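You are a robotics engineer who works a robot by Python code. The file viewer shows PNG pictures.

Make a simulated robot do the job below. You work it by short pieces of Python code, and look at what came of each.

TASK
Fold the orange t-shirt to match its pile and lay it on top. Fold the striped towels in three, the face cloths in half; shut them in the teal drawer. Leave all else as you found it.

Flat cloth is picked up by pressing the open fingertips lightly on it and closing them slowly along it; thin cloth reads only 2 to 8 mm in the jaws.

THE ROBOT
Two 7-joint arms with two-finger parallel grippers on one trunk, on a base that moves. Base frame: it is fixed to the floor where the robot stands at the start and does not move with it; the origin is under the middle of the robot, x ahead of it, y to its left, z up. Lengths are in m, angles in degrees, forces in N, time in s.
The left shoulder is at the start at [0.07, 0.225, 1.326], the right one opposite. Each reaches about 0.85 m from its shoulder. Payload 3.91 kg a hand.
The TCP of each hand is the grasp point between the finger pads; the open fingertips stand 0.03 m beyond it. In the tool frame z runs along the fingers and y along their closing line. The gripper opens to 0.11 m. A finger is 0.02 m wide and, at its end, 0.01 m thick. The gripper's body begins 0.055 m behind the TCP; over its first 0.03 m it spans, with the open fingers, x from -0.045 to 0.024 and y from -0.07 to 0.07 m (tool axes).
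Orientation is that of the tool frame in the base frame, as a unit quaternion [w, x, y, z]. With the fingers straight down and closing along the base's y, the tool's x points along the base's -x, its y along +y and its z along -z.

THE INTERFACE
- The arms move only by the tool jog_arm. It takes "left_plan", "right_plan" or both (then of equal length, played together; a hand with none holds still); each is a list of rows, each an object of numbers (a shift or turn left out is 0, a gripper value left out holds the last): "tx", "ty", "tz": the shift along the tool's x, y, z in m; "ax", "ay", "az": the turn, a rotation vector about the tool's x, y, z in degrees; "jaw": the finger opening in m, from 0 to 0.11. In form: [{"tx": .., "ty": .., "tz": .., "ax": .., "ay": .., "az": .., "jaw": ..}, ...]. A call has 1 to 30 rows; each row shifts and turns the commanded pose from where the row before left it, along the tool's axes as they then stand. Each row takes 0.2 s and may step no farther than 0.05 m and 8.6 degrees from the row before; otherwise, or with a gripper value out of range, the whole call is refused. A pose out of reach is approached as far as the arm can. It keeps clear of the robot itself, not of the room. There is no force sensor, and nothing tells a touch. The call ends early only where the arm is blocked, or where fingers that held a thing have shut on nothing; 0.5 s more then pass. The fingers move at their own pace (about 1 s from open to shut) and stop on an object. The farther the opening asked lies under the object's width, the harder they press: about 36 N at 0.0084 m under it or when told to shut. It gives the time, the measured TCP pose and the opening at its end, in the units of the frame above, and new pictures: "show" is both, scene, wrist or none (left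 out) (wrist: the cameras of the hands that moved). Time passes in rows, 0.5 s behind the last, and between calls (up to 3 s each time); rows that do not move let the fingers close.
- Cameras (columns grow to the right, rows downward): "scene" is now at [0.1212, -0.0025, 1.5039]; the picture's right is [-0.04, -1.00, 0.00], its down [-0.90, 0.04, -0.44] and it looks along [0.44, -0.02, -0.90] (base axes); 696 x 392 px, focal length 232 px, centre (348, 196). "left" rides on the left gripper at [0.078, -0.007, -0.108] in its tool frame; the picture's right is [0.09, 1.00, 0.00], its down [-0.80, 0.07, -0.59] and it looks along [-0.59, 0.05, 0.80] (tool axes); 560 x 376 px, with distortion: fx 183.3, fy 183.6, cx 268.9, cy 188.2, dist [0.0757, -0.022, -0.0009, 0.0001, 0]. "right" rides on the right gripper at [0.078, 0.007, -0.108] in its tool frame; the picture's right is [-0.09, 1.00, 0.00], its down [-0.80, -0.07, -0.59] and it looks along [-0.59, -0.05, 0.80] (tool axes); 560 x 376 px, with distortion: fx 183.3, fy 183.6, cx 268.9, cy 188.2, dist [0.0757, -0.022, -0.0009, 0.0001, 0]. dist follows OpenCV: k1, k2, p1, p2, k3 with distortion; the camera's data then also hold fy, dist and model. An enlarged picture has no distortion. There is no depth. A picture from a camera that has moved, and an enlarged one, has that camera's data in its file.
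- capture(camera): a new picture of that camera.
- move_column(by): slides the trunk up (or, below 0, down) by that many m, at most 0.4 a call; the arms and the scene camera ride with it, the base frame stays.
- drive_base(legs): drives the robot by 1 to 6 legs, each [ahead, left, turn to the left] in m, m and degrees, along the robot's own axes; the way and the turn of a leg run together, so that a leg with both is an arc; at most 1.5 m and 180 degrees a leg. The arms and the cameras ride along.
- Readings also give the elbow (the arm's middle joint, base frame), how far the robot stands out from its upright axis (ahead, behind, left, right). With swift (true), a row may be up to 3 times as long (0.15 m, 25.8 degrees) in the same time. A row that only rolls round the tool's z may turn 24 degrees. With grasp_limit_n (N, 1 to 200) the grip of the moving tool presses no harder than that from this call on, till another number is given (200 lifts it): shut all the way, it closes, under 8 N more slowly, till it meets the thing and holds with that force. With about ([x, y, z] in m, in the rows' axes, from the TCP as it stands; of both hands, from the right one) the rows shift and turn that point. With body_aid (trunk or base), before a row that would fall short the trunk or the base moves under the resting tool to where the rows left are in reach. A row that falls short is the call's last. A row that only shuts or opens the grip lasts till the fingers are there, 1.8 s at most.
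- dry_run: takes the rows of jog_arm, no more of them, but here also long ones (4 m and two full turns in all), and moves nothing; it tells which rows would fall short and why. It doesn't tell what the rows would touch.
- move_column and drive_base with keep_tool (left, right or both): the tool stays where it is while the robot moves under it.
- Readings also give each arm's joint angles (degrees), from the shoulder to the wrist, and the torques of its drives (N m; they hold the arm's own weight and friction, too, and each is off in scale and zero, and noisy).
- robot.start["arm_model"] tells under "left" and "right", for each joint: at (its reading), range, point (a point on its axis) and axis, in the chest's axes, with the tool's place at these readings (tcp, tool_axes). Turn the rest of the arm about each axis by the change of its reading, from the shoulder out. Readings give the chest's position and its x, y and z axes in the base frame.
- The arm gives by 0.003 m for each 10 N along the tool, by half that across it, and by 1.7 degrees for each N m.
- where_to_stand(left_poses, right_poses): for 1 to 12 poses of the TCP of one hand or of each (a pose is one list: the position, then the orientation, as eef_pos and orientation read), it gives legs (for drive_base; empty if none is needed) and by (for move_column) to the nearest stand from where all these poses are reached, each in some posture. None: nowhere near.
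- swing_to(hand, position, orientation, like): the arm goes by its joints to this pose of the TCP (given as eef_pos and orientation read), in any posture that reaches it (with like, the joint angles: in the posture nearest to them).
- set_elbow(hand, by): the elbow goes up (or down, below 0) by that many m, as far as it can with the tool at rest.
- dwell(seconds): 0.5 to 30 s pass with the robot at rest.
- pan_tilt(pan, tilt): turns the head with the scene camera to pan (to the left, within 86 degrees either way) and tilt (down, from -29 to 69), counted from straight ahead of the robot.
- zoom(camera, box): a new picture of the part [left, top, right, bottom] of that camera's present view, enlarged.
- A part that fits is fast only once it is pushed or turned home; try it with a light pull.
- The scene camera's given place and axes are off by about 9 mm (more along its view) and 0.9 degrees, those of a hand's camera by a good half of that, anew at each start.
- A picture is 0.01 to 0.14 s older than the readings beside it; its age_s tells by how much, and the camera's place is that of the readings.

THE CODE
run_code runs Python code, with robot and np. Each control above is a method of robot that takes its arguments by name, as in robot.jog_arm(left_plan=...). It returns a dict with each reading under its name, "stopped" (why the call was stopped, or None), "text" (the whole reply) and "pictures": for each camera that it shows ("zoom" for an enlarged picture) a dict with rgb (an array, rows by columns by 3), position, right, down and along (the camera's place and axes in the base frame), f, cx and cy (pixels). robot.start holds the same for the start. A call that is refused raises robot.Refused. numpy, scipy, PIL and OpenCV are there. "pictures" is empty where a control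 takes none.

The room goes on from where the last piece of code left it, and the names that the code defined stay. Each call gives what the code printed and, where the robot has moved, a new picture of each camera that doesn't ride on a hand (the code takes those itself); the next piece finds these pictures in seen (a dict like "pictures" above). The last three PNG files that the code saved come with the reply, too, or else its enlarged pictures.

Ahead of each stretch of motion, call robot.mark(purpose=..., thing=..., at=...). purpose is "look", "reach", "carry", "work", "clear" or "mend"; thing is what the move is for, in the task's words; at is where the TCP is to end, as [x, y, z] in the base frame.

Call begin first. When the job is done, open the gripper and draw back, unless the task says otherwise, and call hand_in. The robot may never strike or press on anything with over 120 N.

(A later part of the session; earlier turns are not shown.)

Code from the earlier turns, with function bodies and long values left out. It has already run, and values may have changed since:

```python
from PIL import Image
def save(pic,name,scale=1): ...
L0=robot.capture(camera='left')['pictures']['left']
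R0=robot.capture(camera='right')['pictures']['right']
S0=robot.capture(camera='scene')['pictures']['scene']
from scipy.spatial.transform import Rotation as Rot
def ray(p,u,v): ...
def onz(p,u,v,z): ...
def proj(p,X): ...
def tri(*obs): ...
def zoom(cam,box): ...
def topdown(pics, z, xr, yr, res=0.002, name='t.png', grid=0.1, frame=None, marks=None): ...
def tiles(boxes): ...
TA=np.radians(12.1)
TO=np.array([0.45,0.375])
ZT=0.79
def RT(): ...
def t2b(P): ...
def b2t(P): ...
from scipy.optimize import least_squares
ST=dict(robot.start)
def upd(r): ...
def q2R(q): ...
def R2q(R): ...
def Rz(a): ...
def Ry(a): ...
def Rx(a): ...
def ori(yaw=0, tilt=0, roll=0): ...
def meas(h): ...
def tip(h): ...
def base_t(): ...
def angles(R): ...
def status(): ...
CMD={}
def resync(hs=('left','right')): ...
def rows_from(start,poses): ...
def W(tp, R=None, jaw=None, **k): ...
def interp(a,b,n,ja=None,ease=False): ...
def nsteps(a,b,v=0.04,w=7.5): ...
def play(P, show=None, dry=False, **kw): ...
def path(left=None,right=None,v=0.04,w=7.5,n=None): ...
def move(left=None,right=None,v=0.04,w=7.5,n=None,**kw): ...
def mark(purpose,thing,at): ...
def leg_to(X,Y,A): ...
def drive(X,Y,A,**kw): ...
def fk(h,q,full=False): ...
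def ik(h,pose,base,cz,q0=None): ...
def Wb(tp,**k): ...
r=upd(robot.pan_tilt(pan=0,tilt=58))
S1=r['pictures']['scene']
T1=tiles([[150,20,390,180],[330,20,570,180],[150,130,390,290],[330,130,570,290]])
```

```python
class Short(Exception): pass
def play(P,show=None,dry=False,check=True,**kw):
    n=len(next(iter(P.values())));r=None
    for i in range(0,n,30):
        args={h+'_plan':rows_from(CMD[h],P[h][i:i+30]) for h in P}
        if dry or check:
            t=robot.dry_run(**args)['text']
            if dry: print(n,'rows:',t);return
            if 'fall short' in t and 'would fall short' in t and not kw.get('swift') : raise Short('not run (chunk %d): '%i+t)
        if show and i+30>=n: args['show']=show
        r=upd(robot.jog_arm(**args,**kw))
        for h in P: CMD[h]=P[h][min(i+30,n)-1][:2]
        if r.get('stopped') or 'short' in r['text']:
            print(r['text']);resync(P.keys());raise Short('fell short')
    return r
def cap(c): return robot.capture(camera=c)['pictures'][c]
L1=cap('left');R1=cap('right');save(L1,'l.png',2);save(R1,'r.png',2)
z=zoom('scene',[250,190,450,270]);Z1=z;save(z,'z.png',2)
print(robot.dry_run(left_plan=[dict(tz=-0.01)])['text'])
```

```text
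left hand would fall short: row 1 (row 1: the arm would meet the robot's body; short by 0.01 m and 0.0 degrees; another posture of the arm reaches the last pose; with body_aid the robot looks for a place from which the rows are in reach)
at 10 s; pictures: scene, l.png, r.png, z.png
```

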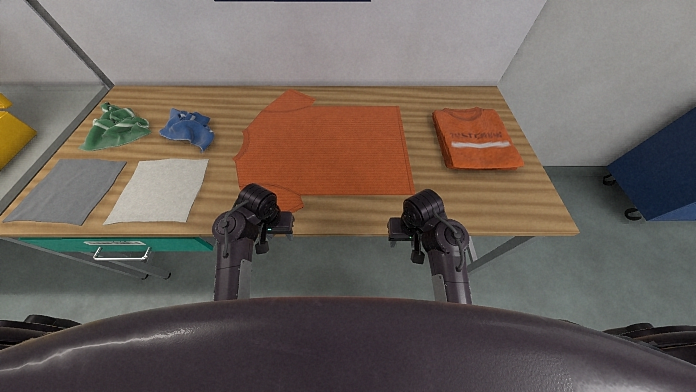

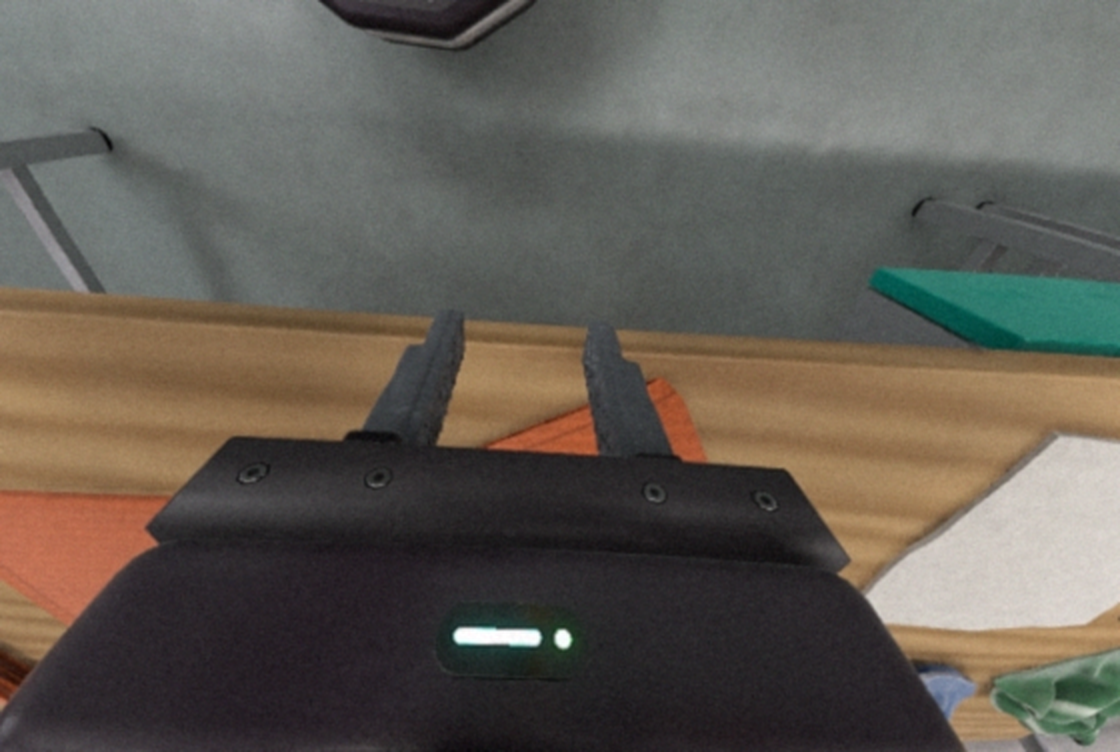

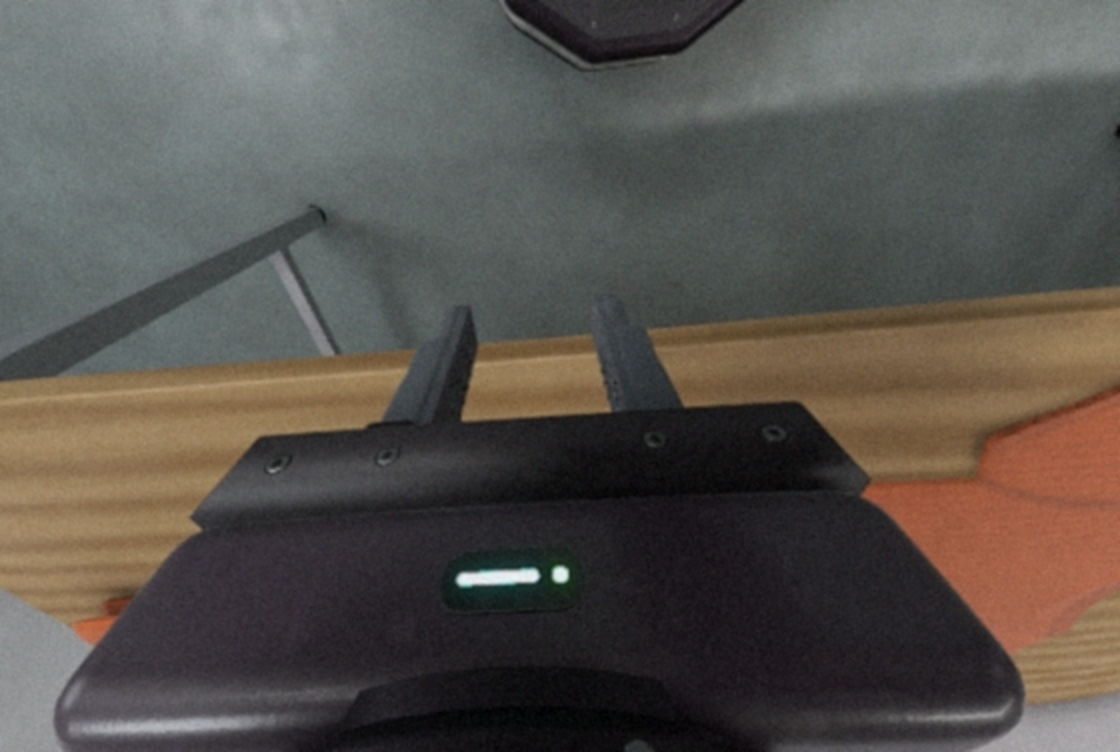

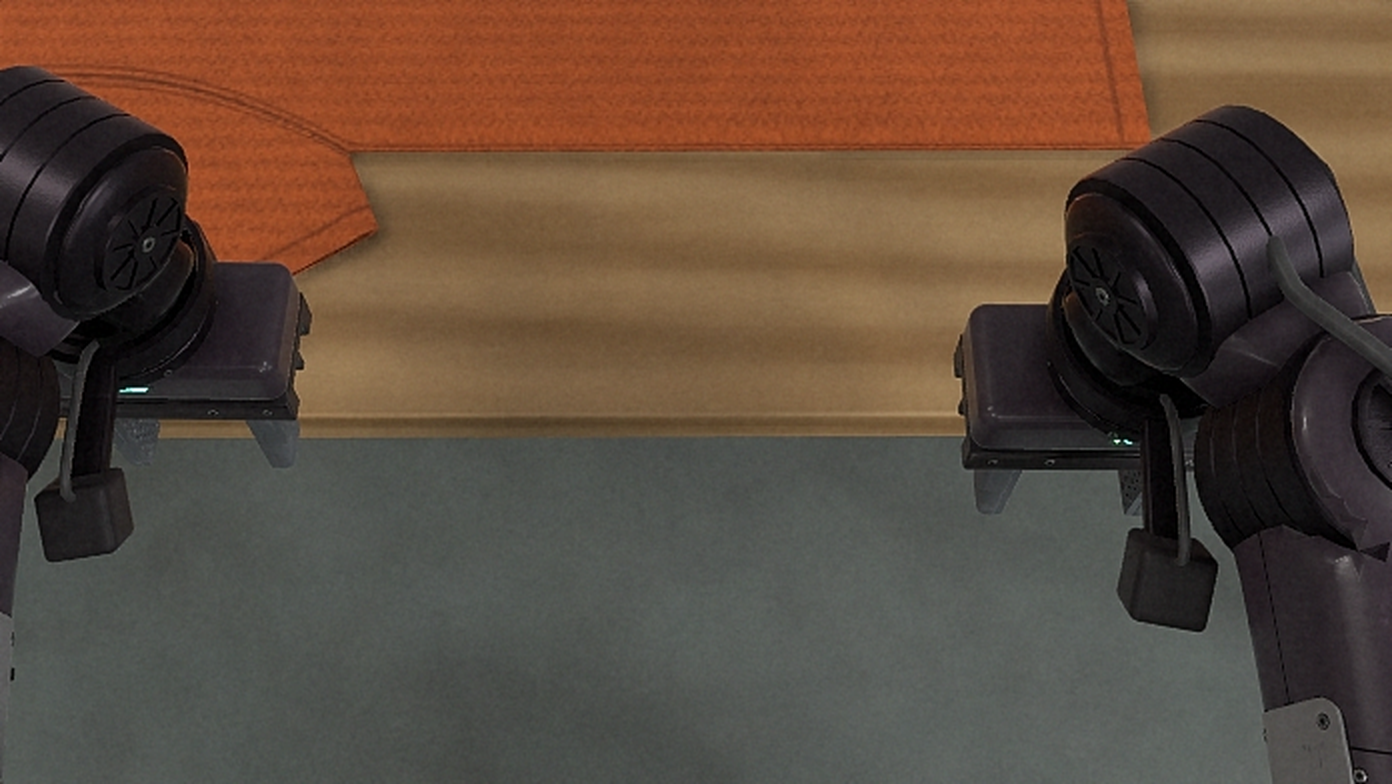

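```python
def td2uv(p,c,r,res=0.0015,x0=0.9,y0=0.1,z=0.79):
    return proj(p,t2b([x0-(r+.5)*res,y0-(c+.5)*res,z]))[0]
A=dict(hemF=(1039,158),hemN=(1038,497),slF=(680,67),slF2=(769,119),slN2=(767,531),colF=(558,277),colN=(558,383),w1=(313,390),w2=(498,382),w3=(502,569),w4=(318,576),g1=(96,382),g2=(280,390),g3=(269,577),slN=(673,588),armN=(755,498))
Bq=dict(hemF=(1021,155),hemN=(1021,494),slF=(661,63),slF2=(750,117),slN2=(751,526),colF=(541,271),colN=(542,377),w1=(294,386),w2=(479,379),w3=(486,565),w4=(300,573),g1=(76,379),g2=(263,387),g3=(252,573))
OBS=[]
for k,v in A.items(): OBS.append(('scene',S0,k,td2uv(S0,*v),0.6))
for k,v in Bq.items(): OBS.append(('scene',S1,k,td2uv(S1,*v),0.6))
OBS+=[('left',L1,'slN',np.array([662,378])/2,1),('left',L1,'w3',np.array([1056,433])/2,1),('right',R1,'slN2',np.array([987,436])/2,1),('right',R1,'armN',np.array([976,478])/2,1.5),
('scene',Z1,'armN',np.array([350,152])/2,2),('scene',Z1,'slN2',np.array([378,231])/2,2),('left',L0,'g3',np.array([1056,433])/2,1e6)]
flat=list(A.keys())
FREE={'leg':[('left',L1,np.array([108,140])/2),('right',R1,np.array([322,213])/2),('scene',S0,np.array([1084,370])/2),('right',R0,np.array([115,380])/2)],
'hLb':[('scene',S0,np.array([638,405])/2),('left',L0,np.array([428,338])/2),('right',R0,np.array([763,345])/2)],
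'hLc':[('scene',S0,np.array([642,420])/2),('left',L0,np.array([412,291])/2),('right',R0,np.array([760,314])/2)],
'hRc':[('left',L0,np.array([180,315])/2),('right',R0,np.array([561,365])/2),('scene',S1,np.array([146,259.5]))],
'ltl':[('scene',S0,np.array([628,390])/2),('left',L0,np.array([423,380])/2),('right',R0,np.array([811,388])/2)],
'lbl':[('scene',S0,np.array([630,398])/2),('left',L0,np.array([432,354])/2),('right',R0,np.array([793,366])/2)],
'ltr':[('scene',S0,np.array([734,366])/2),('left',L0,np.array([135,411])/2)],
'lbr':[('scene',S0,np.array([733,375])/2),('left',L0,np.array([171,382])/2)],
'dbl':[('right',R0,np.array([987,263])/2),('left',L0,np.array([669,284])/2)]}
def toolpt(h,v): return np.array(ST[h+'_eef_pos'])+q2R(ST[h+'_orientation'])@np.array(v)
KNOWN=[('scene',Z1,toolpt('left',[0.007,-0.030,0.03]),np.array([283,467])/2,3),('scene',Z1,toolpt('left',[0.007,0.030,0.03]),np.array([141,463])/2,3),('scene',Z1,toolpt('right',[0.007,0.030,0.03]),np.array([990,513])/2,3),
('left',L1,toolpt('left',[0.007,-0.029,0.03]),np.array([453,311])/2,2.5),('left',L1,toolpt('left',[0.007,0.029,0.03]),np.array([599,323])/2,2.5),
('right',R1,toolpt('right',[0.007,-0.029,0.03]),np.array([462,306])/2,2.5),('right',R1,toolpt('right',[0.007,0.029,0.03]),np.array([606,295])/2,2.5)]
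EDGE=[('left',L1,(0,308)),('left',L1,(300,322)),('left',L1,(700,355)),('left',L1,(1110,372)),('right',R1,(10,397)),('right',R1,(500,358)),('right',R1,(1100,310)),('scene',Z1,(400,418)),('scene',Z1,(900,417)),('left',L0,(100,478)),('left',L0,(500,427)),('left',L0,(850,394)),('right',R0,(900,437)),('right',R0,(100,590))]
def corr(p,e):
    R=np.stack([p['right'],p['down'],p['along']],1);q=dict(p)
    q['position']=np.array(p['position'])+R@e[:3];R=R@Rot.from_rotvec(e[3:]).as_matrix()
    q['right'],q['down'],q['along']=R.T;return q
cams=['scene','left','right']
x0=np.r_[np.zeros(18),0.80,0,0,np.concatenate([onz(S0,*td2uv(S0,*A[k]),0.8)[:2] for k in flat]),np.concatenate([tri(*[(p,*uv) for _,p,uv in o])[0] for o in FREE.values()])]
def res(x,verbose=False):
    E={c:x[6*i:6*i+6] for i,c in enumerate(cams)};z=x[18];r=[]
    r+=list(E['scene']/np.array([.005,.005,.008,.009,.009,.009]))
    for c in('left','right'): r+=list(E[c]/np.array([.003,.003,.004,.005,.005,.005]))
    F=x[21:21+2*len(flat)].reshape(-1,2);G=x[21+2*len(flat):].reshape(-1,3)
    for c,p,k,uv,s in OBS: r+=list((proj(corr(p,E[c]),np.r_[F[flat.index(k)],z+0.002])[0]-uv)/s)
    for g,o in zip(G,FREE.values()):
        for c,p,uv in o: r+=list((proj(corr(p,E[c]),g)[0]-uv)/1.2)
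    for c,p,X,uv,s in KNOWN: r+=list((proj(corr(p,E[c]),X)[0]-uv)/s)
    for c,p,uv in EDGE:
        P=b2t(onz(corr(p,E[c]),uv[0]/2,uv[1]/2,z-0.001));r.append((P[0]-x[19]-x[20]*P[1])/0.003)
    return np.array(r)
sol=least_squares(res,x0,loss='soft_l1');x=sol.x
cov=np.linalg.inv(sol.jac.T@sol.jac)
print('z',x[18],np.sqrt(cov[18,18]),'edge',x[19:21],'rms',np.sqrt(np.mean(sol.fun**2)))
ERR={c:x[6*i:6*i+6] for i,c in enumerate(cams)};print(ERR)
for k,f in zip(flat,x[21:21+2*len(flat)].reshape(-1,2)): print(k,b2t(np.r_[f,0])[:2])
for k,g in zip(FREE,x[21+2*len(flat):].reshape(-1,3)): print(k,b2t(g))
print(sol.fun[-28:].round(1))
```

```text
z 0.7996795265993278 0.002586666737924307 edge [-0.0155 -0.009 ] rms 0.4589154555265529
{'scene': array([ 0.0041,  0.003 ,  0.0006, -0.0049, -0.0025, -0.0098]), 'left': array([ 0.0051, -0.0001,  0.0023,  0.003 , -0.003 ,  0.0037]), 'right': array([ 0.0004,  0.005 ,  0.0007, -0.0022,  0.0034, -0.0015])}
hemF [ 0.6395 -1.4233]
hemN [ 0.1453 -1.4296]
slF [ 0.7655 -0.8963]
slF2 [ 0.6903 -1.0268]
slN2 [ 0.0931 -1.0338]
colF [ 0.4608 -0.7232]
colN [ 0.3068 -0.7255]
w1 [ 0.2902 -0.3651]
w2 [ 0.3039 -0.635 ]
w3 [ 0.0324 -0.6456]
w4 [ 0.0182 -0.375 ]
g1 [ 0.2975 -0.0477]
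g2 [ 0.2895 -0.3181]
g3 [ 0.0172 -0.3042]
slN [ 0.0092 -0.8993]
armN [ 0.1402 -1.0149]
leg [ 0.0501 -1.8845  0.0108]
hLb [-0.0212 -0.2824  0.689 ]
hLc [-0.0562 -0.2848  0.685 ]
hRc [-0.057  -0.4639  0.6855]
ltl [-0.0164 -0.2736  0.7454]
lbl [-0.0196 -0.2727  0.7185]
ltr [-0.0172 -0.473   0.7496]
lbr [-0.0185 -0.4728  0.7182]
dbl [-0.0178 -0.0774  0.6402]
[-0.4 -0.3  0.3  0.1  0.1  0.2  0.9  0.2 -0.3 -0.1  0.5  0.2 -0.5  0.1
  0.1 -1.2  0.5 -0.8 -0.1 -0.3  0.4  0.5  0.6  1.9 -0.6 -0.6  1.  -0.6]
at 10 s; pictures: none, as the robot has not moved
```

```python
TO=t2b([-0.0155,0,0])[:2];TA=np.radians(12.65);ZT=0.80
def cap(c): return corr(robot.capture(camera=c)['pictures'][c],ERR[c])
def zoom(cam,box): return corr(robot.zoom(camera=cam,box=[int(b) for b in box])['pictures']['zoom'],ERR[cam])
def pt(p,u,v,z=None,s=1): return b2t(onz(p,u/s,v/s,ZT+0.002 if z is None else z))
def look(xr,yr,res=0.001,z=None,name='t.png',marks=None,nt=2,grid=0.1):
    z=ZT+0.002 if z is None else z
    S=cap('scene');pics=[S]
    ny=nt;nx=max(1,int(round(nt*(xr[1]-xr[0])/(yr[1]-yr[0])*1.2)))
    xs=np.linspace(*xr,nx+1);ys=np.linspace(*yr,ny+1)
    for i in range(nx):
        for j in range(ny):
            uv=proj(S,t2b([[a,b,z] for a in xs[i:i+2] for b in ys[j:j+2]]))
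            b=np.r_[np.clip(uv.min(0)-3,0,[686,382]),np.clip(uv.max(0)+3,10,[696,392])]
            if b[2]-b[0]>8 and b[3]-b[1]>8: pics.append(zoom('scene',b))
    topdown(pics,z,xr,yr,res=res,frame=(TO,TA),name=name,marks=marks,grid=grid);return pics
S1c=corr(S1,ERR['scene'])
SH={k:pt(S1c,*td2uv(S1,*v)) for k,v in {}.items()}
for k,f in zip(flat,x[21:21+2*len(flat)].reshape(-1,2)): print(k,b2t(np.r_[f,0])[:2])
for k,g in zip(FREE,x[21+2*len(flat):].reshape(-1,3)): print(k,b2t(g))
mark('reach','orange t-shirt',(0.055,-0.925,0.84))
for h in('left','right'):
    r=upd(robot.set_elbow(hand=h,by=0.09));print(r[h+'_elbow'])
resync();status()
```

```text
hemF [ 0.6413 -1.4296]
hemN [ 0.147 -1.431]
slF [ 0.7724 -0.9038]
slF2 [ 0.6959 -1.0335]
slN2 [ 0.0987 -1.0348]
colF [ 0.4693 -0.7278]
colN [ 0.3153 -0.7286]
w1 [ 0.3022 -0.368 ]
w2 [ 0.3133 -0.638 ]
w3 [ 0.0417 -0.646 ]
w4 [ 0.0301 -0.3753]
g1 [ 0.3125 -0.0507]
g2 [ 0.302 -0.321]
g3 [ 0.0298 -0.3045]
slN [ 0.016  -0.8995]
armN [ 0.1459 -1.0164]
leg [ 0.0475 -1.885   0.0108]
hLb [-0.0084 -0.2823  0.689 ]
hLc [-0.0434 -0.2844  0.685 ]
hRc [-0.0459 -0.4635  0.6855]
ltl [-0.0035 -0.2735  0.7454]
lbl [-0.0067 -0.2727  0.7185]
ltr [-0.0063 -0.473   0.7496]
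lbr [-0.0075 -0.4728  0.7182]
dbl [-0.003  -0.0774  0.6402]
[0.281, -0.677, 1.029]
[0.335, -1.055, 1.032]
l tip [-0.0306 -0.9813  0.8394] ypr [-0.6  0.   0.1] jaw 0.0505 q [-10.2, -7.4, 7.9, 109.1, -37.9, -99.7, 28.5] tau [5.99, -0.85, -1.45, 8.47, 0.05, -0.01, 0.1]
r tip [-0.0604 -1.3447  0.8588] ypr [-0.6 -0.2 -0.1] jaw 0.0498 q [-15.2, -6.2, -1.0, 115.6, -31.5, -102.2, 30.2] tau [5.52, -1.74, -0.93, 7.65, 0.01, -0.04, -0.06]
base [-0.417 -1.176 -0.45 ] chest z 1.3251 t 10.7
at 11 s; pictures: scene
```

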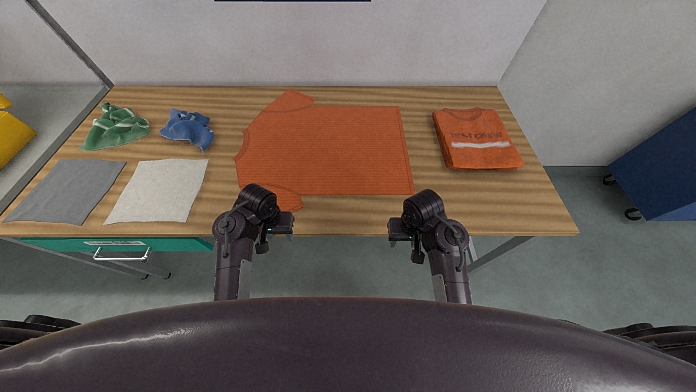

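```python
print(r['text'][-600:])
gL=np.array([0.052,-0.922,0]);gR=np.array([0.165,-1.392,0])
move(left=W(gL+[0,0,0.83],jaw=0.05),right=W(gR+[0,0,0.83],jaw=0.05),dry=True)
move(left=W(gL+[0,0,0.85],jaw=0.05,tilt=8),right=W(gR+[0,0,0.85],jaw=0.05,tilt=8),dry=True)
```

```text
ght_orientation: [-0.002, -0.105, 0.995, -0.001]
right_gripper_width: 0.0498
right_joint angles: [-15.2, -6.2, -1.0, 115.6, -31.5, -102.2, 30.2]
right_joint torques: [5.52, -1.74, -0.93, 7.65, 0.01, -0.04, -0.06]
right_elbow: [0.335, -1.055, 1.032]
right hand out of reach, approached as far as the arm can: row 1
trunk travel left (down, up): [-0.82, 0.12]
robot x, y, heading: [0.2859, -0.8672, 12.2]
stands out: [0.44, 0.26, 0.29, 0.28]
chest position: [0.2874, -0.8686, 1.3251]
chest axes: [[0.9785, 0.2063, -0.0021], [-0.2063, 0.9785, -0.0001], [0.0021, 0.0005, 1.0]]
head pan, tilt: [0.1, 58.0]
6 rows: left hand would fall short: row 2, 3, 4, 5, 6 (row 2: the arm would meet the robot's body; short by 0.007 m and 0.0 degrees; another posture of the arm reaches the last pose; with body_aid the robot looks for a place from which the rows are in reach)
6 rows: every row is in reach
at 11 s; pictures: scene
```

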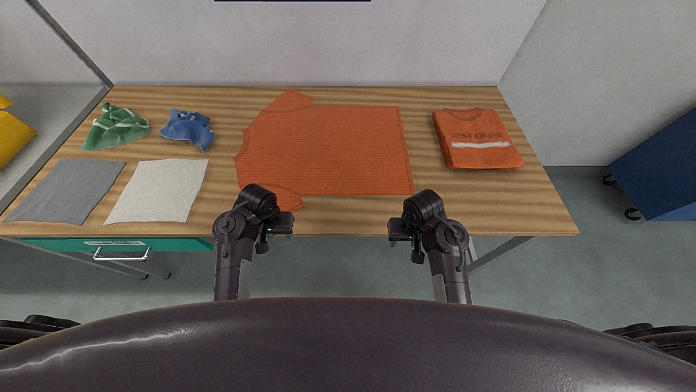

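```python
move(left=W(gL+[0,0,0.84],jaw=0.05,tilt=10),right=W(gR+[0,0,0.84],jaw=0.05,tilt=10))
status()
for h in('left','right'):
    r=upd(robot.set_elbow(hand=h,by=0.07));print(b2t(r[h+'_elbow']))
status()
L2=cap('left');R2=cap('right');save(L2,'l.png',2);save(R2,'r.png',2)
```

```text
l tip [ 0.051  -0.9218  0.8404] ypr [-0.2  9.9 -0. ] jaw 0.0505 q [-1.6, -2.1, 14.5, 100.7, -37.5, -88.7, 23.4] tau [8.38, 1.78, -0.92, 8.23, 0.19, 0.25, 0.19]
r tip [ 0.1646 -1.3921  0.8412] ypr [-0.2 10.2 -0.1] jaw 0.0498 q [19.9, 2.5, -0.6, 75.1, -25.4, -84.1, 25.1] tau [14.73, 0.76, 0.47, 7.81, 0.19, 0.17, 0.0]
base [-0.417 -1.176 -0.45 ] chest z 1.3251 t 12.5
[-0.2922 -0.9375  1.03  ]
[-0.1626 -1.5149  1.118 ]
l tip [ 0.0521 -0.9224  0.8397] ypr [-0.1  9.9  0.1] jaw 0.0505 q [6.6, 1.7, 18.2, 92.7, -83.2, -87.5, 65.7] tau [10.51, 1.97, 0.27, 8.24, 0.08, -0.02, 0.1]
r tip [ 0.1652 -1.393   0.84  ] ypr [-0.4 10.1 -0.3] jaw 0.0498 q [39.2, 23.3, -33.4, 63.1, -72.6, -54.7, 91.3] tau [17.09, 1.89, 5.43, 5.53, 0.22, 0.01, -0.04]
base [-0.417 -1.176 -0.45 ] chest z 1.3247 t 15.7
at 16 s; pictures: scene, l.png, r.png
```

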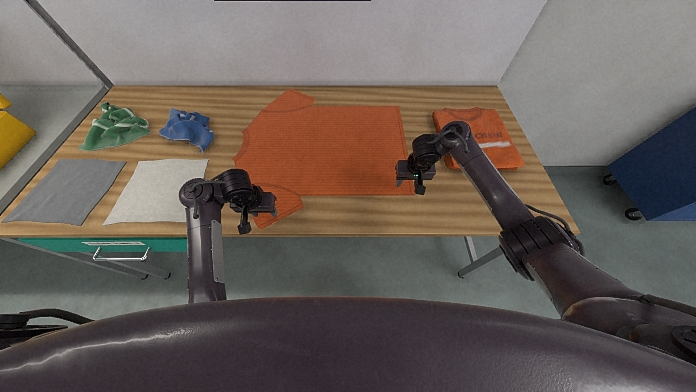

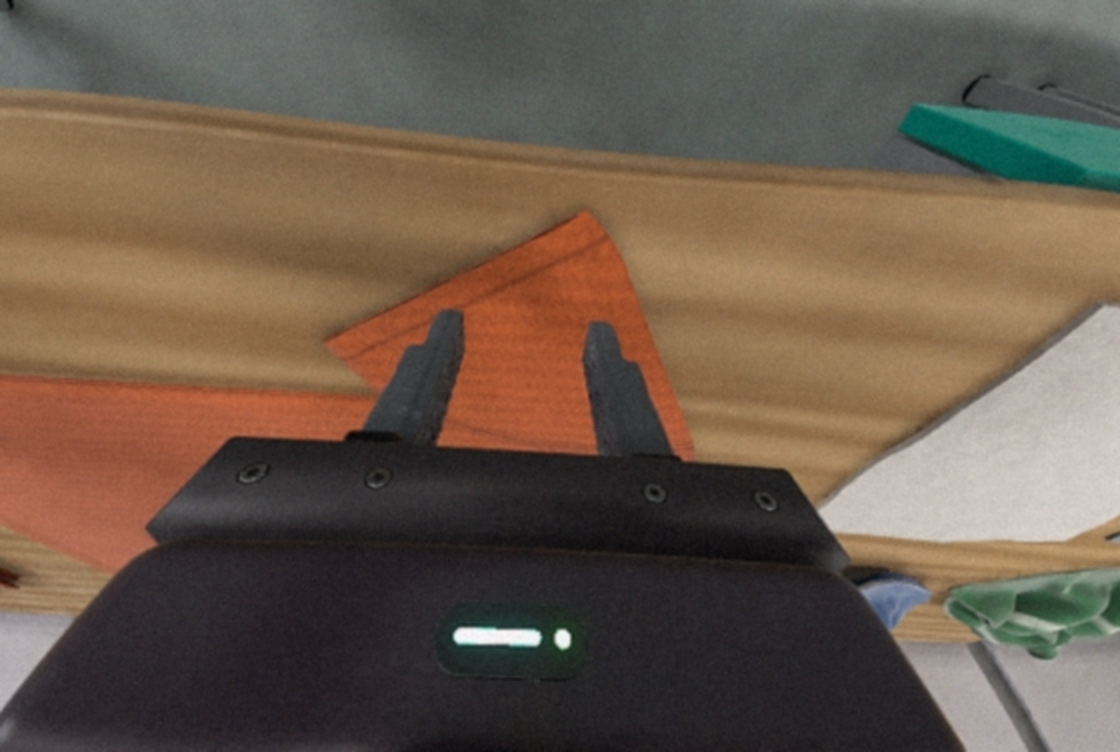

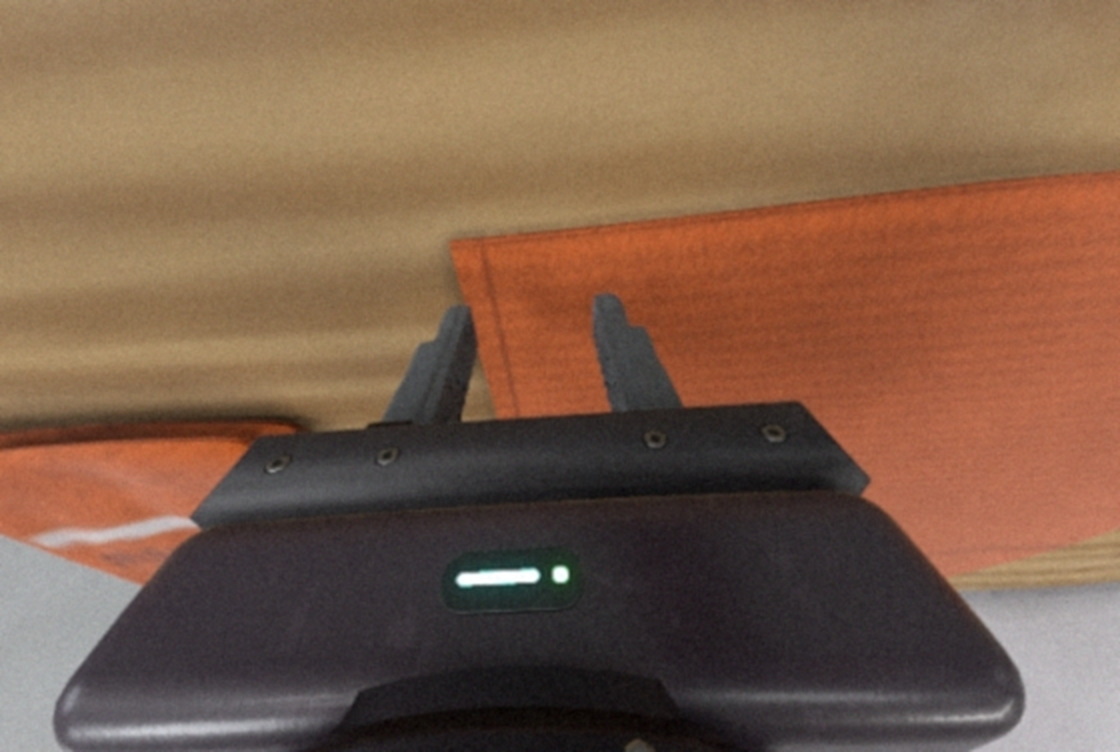

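```python
print('sleeve tip',pt(L2,587,211,s=2),'lower',pt(L2,323,344,s=2),'hem',pt(R2,451,240,s=2),pt(R2,800,207,s=2))
for nm,o in dict(slN=[(corr(L1,ERR['left']),331,189),(L2,293.5,105.5)],slN2=[(corr(R1,ERR['right']),493.5,218),(L2,161.5,172)]).items():
    X,e=tri(*o);print(nm,b2t(X),e)
def jac(h):
    q=ST[h+'_joint angles'];p,R,pts,axs=fk(h,q,True)
    return np.array([np.cross(a,p-c) for a,c in zip(axs,pts)])
def fz(h,t0):
    J=jac(h)[:,2];d=np.array(ST[h+'_joint torques'])-t0
    w=np.array([0.3,0.3,0.5,1,1,1,0]);return -float((w*J)@d/((w*J)@J))
mark('reach','orange t-shirt',gL+[0,0,0.83])
move(left=W(gL+[0,0,0.809],jaw=0.05,tilt=3),right=W(gR+[0,0,0.809],jaw=0.05,tilt=3),v=0.012)
status()
t0={h:np.array(ST[h+'_joint torques']) for h in('left','right')}
for z in (0.805,0.802):
    move(left=W(gL+[0,0,z],tilt=3),right=W(gR+[0,0,z],tilt=3))
    print(z,[(tip(h)[2].round(4),round(fz(h,t0[h]),1),ST[h+'_joint torques']) for h in t0])
```

```text
sleeve tip [ 0.0161 -0.9003  0.802 ] lower [ 0.1035 -1.0372  0.802 ] hem [ 0.1469 -1.43    0.802 ] [ 0.1486 -1.2766  0.802 ]
slN [ 0.0158 -0.9003  0.8024] [0.0001, 0.0001]
slN2 [ 0.0997 -1.0353  0.8031] [0.002, 0.002]
l tip [ 0.0525 -0.9214  0.809 ] ypr [-0.1  2.9  0.1] jaw 0.0505 q [9.6, 1.9, 17.2, 83.4, -75.1, -90.2, 58.3] tau [10.03, 1.75, 0.27, 8.05, -0.04, 0.08, 0.17]
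r tip [ 0.1656 -1.3919  0.8092] ypr [-0.2  3.2 -0. ] jaw 0.0498 q [44.7, 17.9, -34.7, 46.5, -71.0, -53.3, 84.8] tau [18.95, 1.57, 4.09, 5.26, 0.15, -0.04, -0.1]
base [-0.417 -1.176 -0.45 ] chest z 1.325 t 16.8
0.805 [(np.float64(0.8053), -0.7, [10.41, 1.79, 0.36, 8.22, -0.05, 0.05, 0.09]), (np.float64(0.8051), -0.2, [17.89, 1.89, 4.59, 5.89, 0.04, -0.05, -0.02])]
0.802 [(np.float64(0.8029), 2.8, [9.88, 1.53, 0.06, 6.81, -0.05, -0.09, 0.09]), (np.float64(0.803), 1.2, [17.94, 1.49, 3.98, 5.14, 0.21, -0.04, -0.1])]
at 18 s; pictures: scene
```

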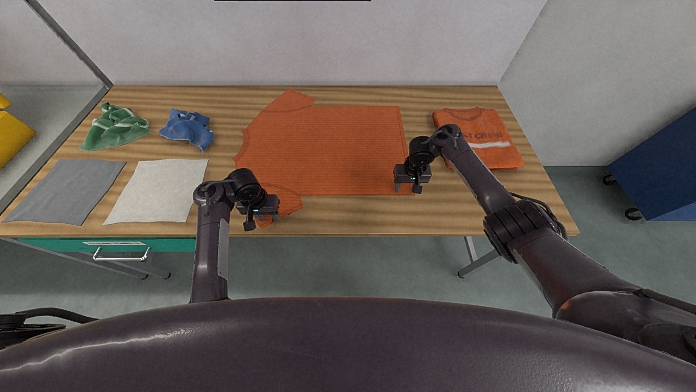

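```python
def hold(h,j): return (CMD[h][0],CMD[h][1],j)
def closing(hs,j0,n=8,extra=2):
    js=list(np.linspace(j0,0,n+1)[1:])+[0]*extra
    return {h:[hold(h,j) for j in js] for h in hs}
move(left=W(gL+[0,0,0.8005],tilt=3),right=W(gR+[0,0,0.8005],tilt=3))
print([(tip(h)[2].round(4),round(fz(h,t0[h]),1)) for h in t0])
play(closing(('left','right'),0.05),check=False)
status()
def hz(name='h.png',hs=('left','right'),box=[150,70,390,230]):
    ims=[zoom(h,box)['rgb'][::-1,::-1] for h in hs];Image.fromarray(np.hstack(ims)).save(name)
hz()
```

```text
[(np.float64(0.8027), 4.9), (np.float64(0.8027), 2.7)]
l tip [ 0.0524 -0.9225  0.8029] ypr [-0.   3.3 -0.1] jaw 0.0066 q [8.2, 3.3, 15.0, 83.8, -69.3, -87.8, 54.8] tau [8.4, 2.84, 0.51, 6.41, 0.02, -0.38, 0.14]
r tip [ 0.1658 -1.3924  0.8029] ypr [-0.1  3.4 -0.1] jaw 0.0076 q [44.6, 17.7, -35.4, 45.5, -69.0, -52.7, 83.1] tau [15.91, 1.86, 3.5, 4.39, -0.07, -0.09, -0.05]
base [-0.417 -1.176 -0.45 ] chest z 1.3249 t 27.7
at 28 s; pictures: scene, h.png
```

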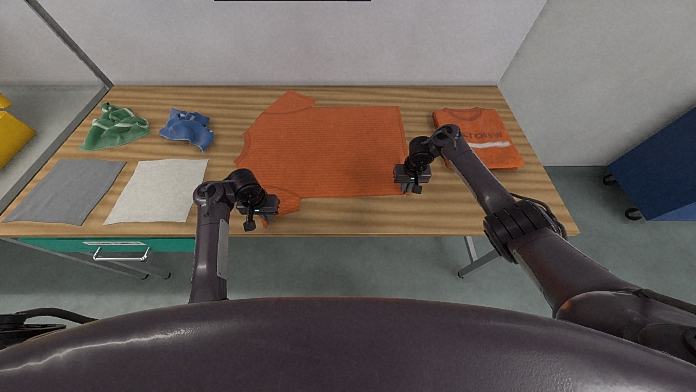

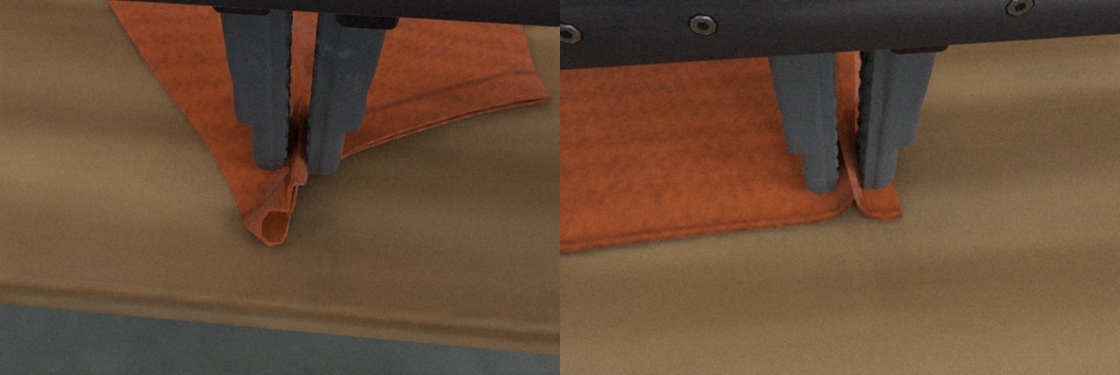

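```python
mark('work','orange t-shirt',(-0.135,-0.922,0.89))
P=path(left=[W((0.045,-0.921,0.825),tilt=3),W((0.0,-0.920,0.85),tilt=3),W((-0.135,-0.920,0.858),tilt=3)],
       right=[W((0.16,-1.393,0.82),tilt=3),W((0.113,-1.394,0.835),tilt=3),W((-0.025,-1.394,0.836),tilt=3)],v=[0.015,0.02,0.025])
play(P);status()
pics=look((-0.2,0.7),(-1.6,-0.6),res=0.001);hz()
```

```text
Traceback (most recent call last):
  File "code18", line 5, in <module>
    play(P);status()
    ~~~~^^^
  File "code11", line 10, in play
    if 'fall short' in t and 'would fall short' in t and not kw.get('swift') : raise Short('not run (chunk %d): '%i+t)
                                                                               ^^^^^^^^^^^^^^^^^^^^^^^^^^^^^^^^^^^^^^^
Short: not run (chunk 0): left hand would fall short: row 4, 5, 6, 7, 8, 9, 10, 11 (row 4: the arm would meet the robot's body; short by 0.003 m and 0.0 degrees; another posture of the arm reaches the last pose; with body_aid the robot looks for a place from which the rows are in reach)
at 28 s; pictures: scene
```

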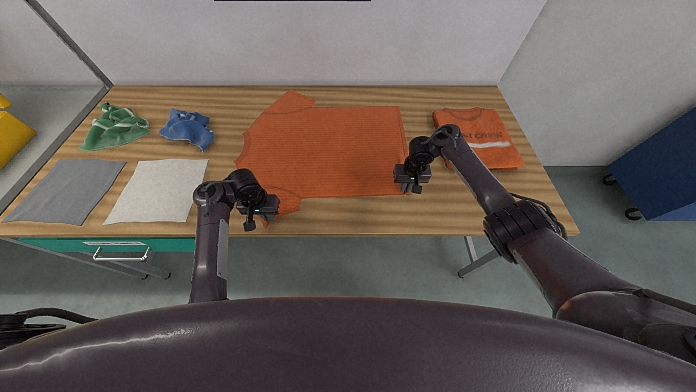

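```python
def ikfix(h,pose,base,cz,idx,val,q0):
    Rb=Rz(base[2]);o=np.array([base[0],base[1],cz])+Rb@np.array([0.005,0,0])
    p=Rb.T@(pose[0]-o);R=Rb.T@pose[1];fr=[i for i in range(7) if i!=idx];q=np.array(q0,float);q[idx]=val
    def f(v):
        qq=q.copy();qq[fr]=v;a,B=fk(h,qq);return np.r_[(a-p)*100,Rot.from_matrix(R.T@B).as_rotvec()*30]
    s=least_squares(f,q[fr]);q[fr]=s.x;return q,np.linalg.norm(s.fun),(Rb@fk(h,q,True)[2][3]+o)
for h in('left','right'):
  q=ST[h+'_joint angles']
  for j3 in (15,5,-5,-15,-25,-35,-50,-65):
    for j5s in(-60,40):
        q0=np.array(q,float);q0[4]=j5s;q0[6]=-j5s
        qq,e,el=ikfix(h,CMD[h],base_t(),1.325,2,j3,q0)
        if e<0.05: print(h,qq.round(0),el.round(2))
  break
for tl in(10,15,20,25):
    P=path(left=[W((0.045,-0.921,0.825),tilt=tl/2),W((0.0,-0.920,0.85),tilt=tl),W((-0.135,-0.920,0.858),tilt=tl)],
       right=[W((0.16,-1.393,0.82),tilt=tl/2),W((0.113,-1.394,0.835),tilt=tl),W((-0.025,-1.394,0.836),tilt=tl)],v=[0.015,0.02,0.025])
    print(tl);play(P,dry=True)
```

```text
left [ 12.  12.   5.  78. -84. -79.  78.] [-0.26 -0.89  1.04]
left [  1.  -0.   5.  92.   1. -89.  -5.] [-0.32 -0.95  1.03]
left [ 15.  20.  -5.  78. -86. -70.  87.] [-0.25 -0.85  1.06]
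left [ 18.  26. -15.  78. -84. -61.  93.] [-0.24 -0.82  1.07]
left [  28.    5.  -15.   54.  141. -107. -130.] [-0.19 -0.93  1.07]
left [ 21.  32. -25.  79. -82. -53.  98.] [-0.23 -0.8   1.09]
left [  24.    9.  -25.   60.  127. -111. -108.] [-0.2  -0.91  1.06]
left [ 26.  37. -35.  80. -79. -47. 103.] [-0.22 -0.78  1.11]
left [  25.   15.  -35.   62.  124. -119.  -97.] [-0.2  -0.89  1.07]
left [ 34.  42. -50.  81. -74. -38. 109.] [-0.2  -0.76  1.14]
left [  28.   21.  -50.   62.  125. -131.  -88.] [-0.19 -0.86  1.08]
left [ 43.  46. -65.  82. -70. -30. 114.] [-0.18 -0.75  1.17]
left [  34.   26.  -65.   60.  128. -142.  -80.] [-0.18 -0.84  1.1 ]
10
11 rows: every row is in reach
15
11 rows: every row is in reach
20
11 rows: every row is in reach
25
11 rows: every row is in reach
at 28 s; pictures: scene
```

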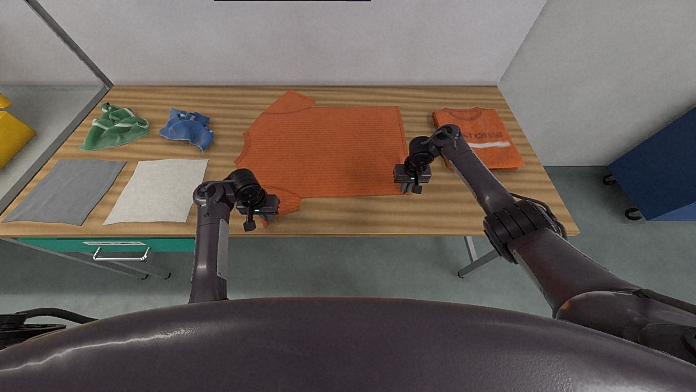

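```python
tl=16
mark('work','orange t-shirt',(-0.135,-0.922,0.89))
P=path(left=[W((0.045,-0.921,0.825),tilt=9),W((0.0,-0.920,0.85),tilt=tl),W((-0.135,-0.920,0.858),tilt=tl)],
       right=[W((0.16,-1.393,0.82),tilt=9),W((0.113,-1.394,0.835),tilt=tl),W((-0.025,-1.394,0.836),tilt=tl)],v=[0.015,0.02,0.025])
play(P);status()
pics=look((-0.2,0.7),(-1.6,-0.6),res=0.001);hz()
```

```text
l tip [-0.137  -0.9198  0.8587] ypr [-0.  15.9  0.1] jaw 0.0063 q [-43.4, 14.5, 15.3, 132.8, -54.1, -64.8, 56.6] tau [-0.27, 2.17, 2.19, 7.52, 0.31, -0.04, 0.17]
r tip [-0.0277 -1.3934  0.8366] ypr [ 0.1 16.1 -0.1] jaw 0.0036 q [4.7, 46.2, -31.4, 112.9, -65.2, -56.4, 107.2] tau [7.96, 6.05, 6.15, 5.45, 0.3, -0.32, -0.03]
base [-0.417 -1.176 -0.45 ] chest z 1.3251 t 31.0
at 33 s; pictures: scene, t.png, h.png
```

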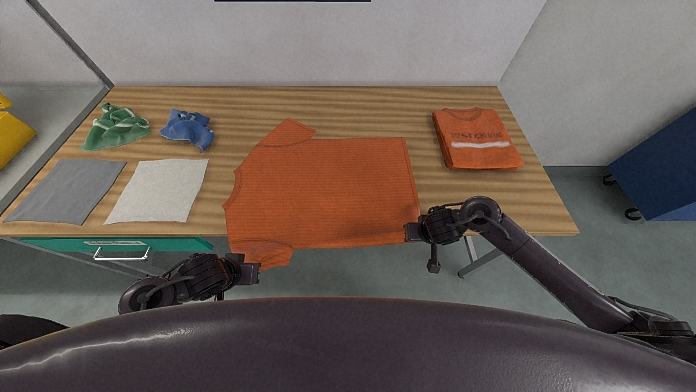

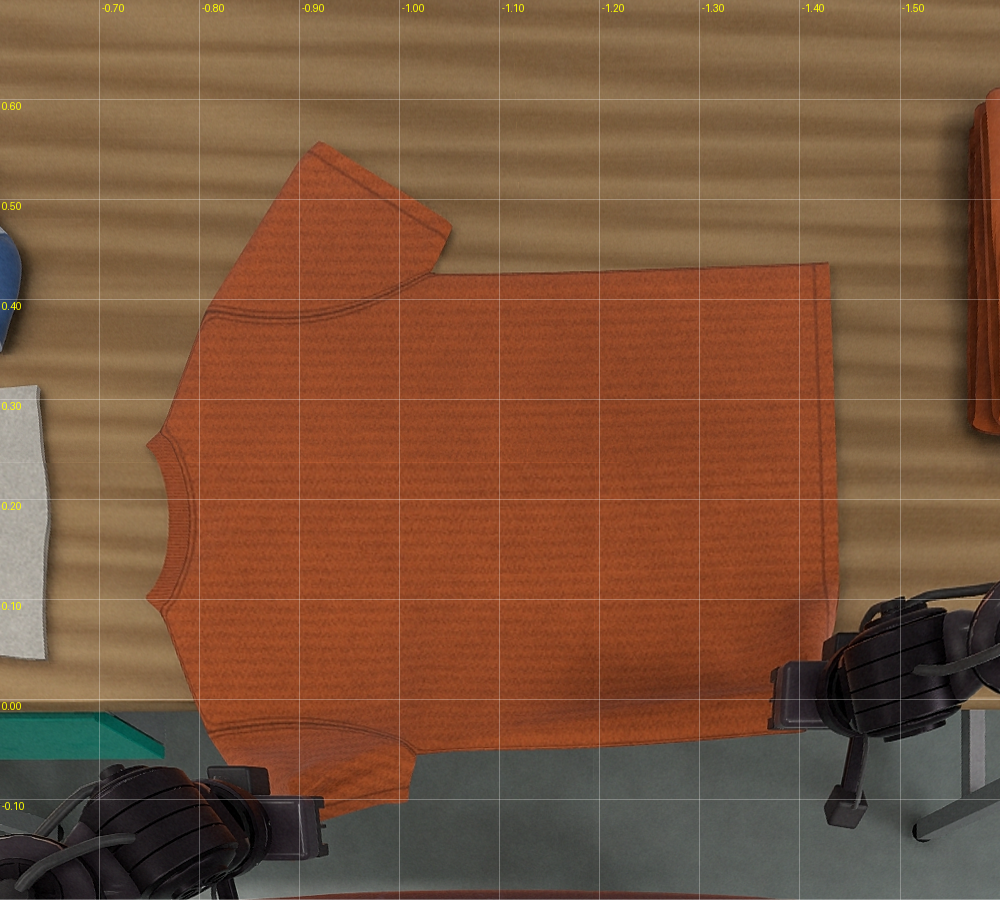

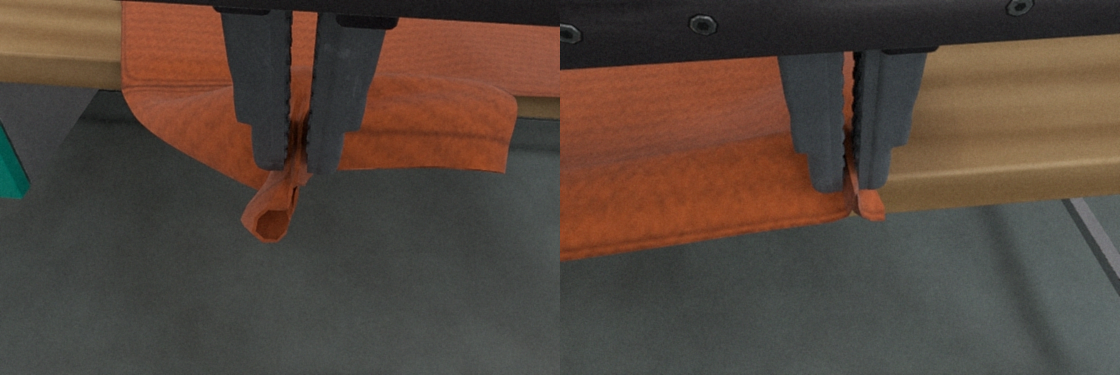

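```python
mark('work','orange t-shirt',(0.25,-0.92,0.845))
move(left=W((-0.07,-0.920,0.895),tilt=16),right=W((-0.012,-1.394,0.822),tilt=5),v=0.025)
upd(robot.move_column(by=0.05));resync();status()
x_,y_,a_=base_t();drive(x_+0.14,y_,a_);status()
pics=look((-0.1,0.7),(-1.6,-0.6),res=0.001);hz(box=[100,20,440,250])
```

```text
l tip [-0.0699 -0.9203  0.9443] ypr [ 0.  16.  -0.2] jaw 0.0063 q [0.2, 67.9, -27.7, 129.6, -67.5, -44.3, 123.5] tau [6.51, 8.51, 5.64, 4.95, 0.24, -0.11, 0.18]
r tip [-0.0121 -1.3934  0.8718] ypr [0.1 5.1 0.2] jaw 0.0036 q [20.9, 41.2, -39.7, 98.7, -82.3, -48.0, 118.7] tau [10.76, 5.3, 6.58, 5.02, 0.1, -0.14, -0.1]
base [-0.417 -1.176 -0.45 ] chest z 1.3748 t 38.4
base [-0.278 -1.18  -0.55 ]
l tip [ 0.0708 -0.9212  0.9446] ypr [-0.  15.9 -0. ] jaw 0.0063 q [0.1, 68.0, -27.7, 129.7, -67.6, -44.3, 123.6] tau [5.88, 8.38, 5.82, 4.6, 0.47, -0.31, 0.19]
r tip [ 0.1284 -1.394   0.8726] ypr [-0.   4.9 -0.1] jaw 0.0036 q [21.2, 40.9, -39.9, 98.7, -83.1, -48.4, 119.5] tau [10.78, 5.05, 6.44, 5.0, 0.13, -0.29, -0.02]
base [-0.278 -1.18  -0.55 ] chest z 1.3748 t 40.6
at 41 s; pictures: scene, t.png, h.png
```

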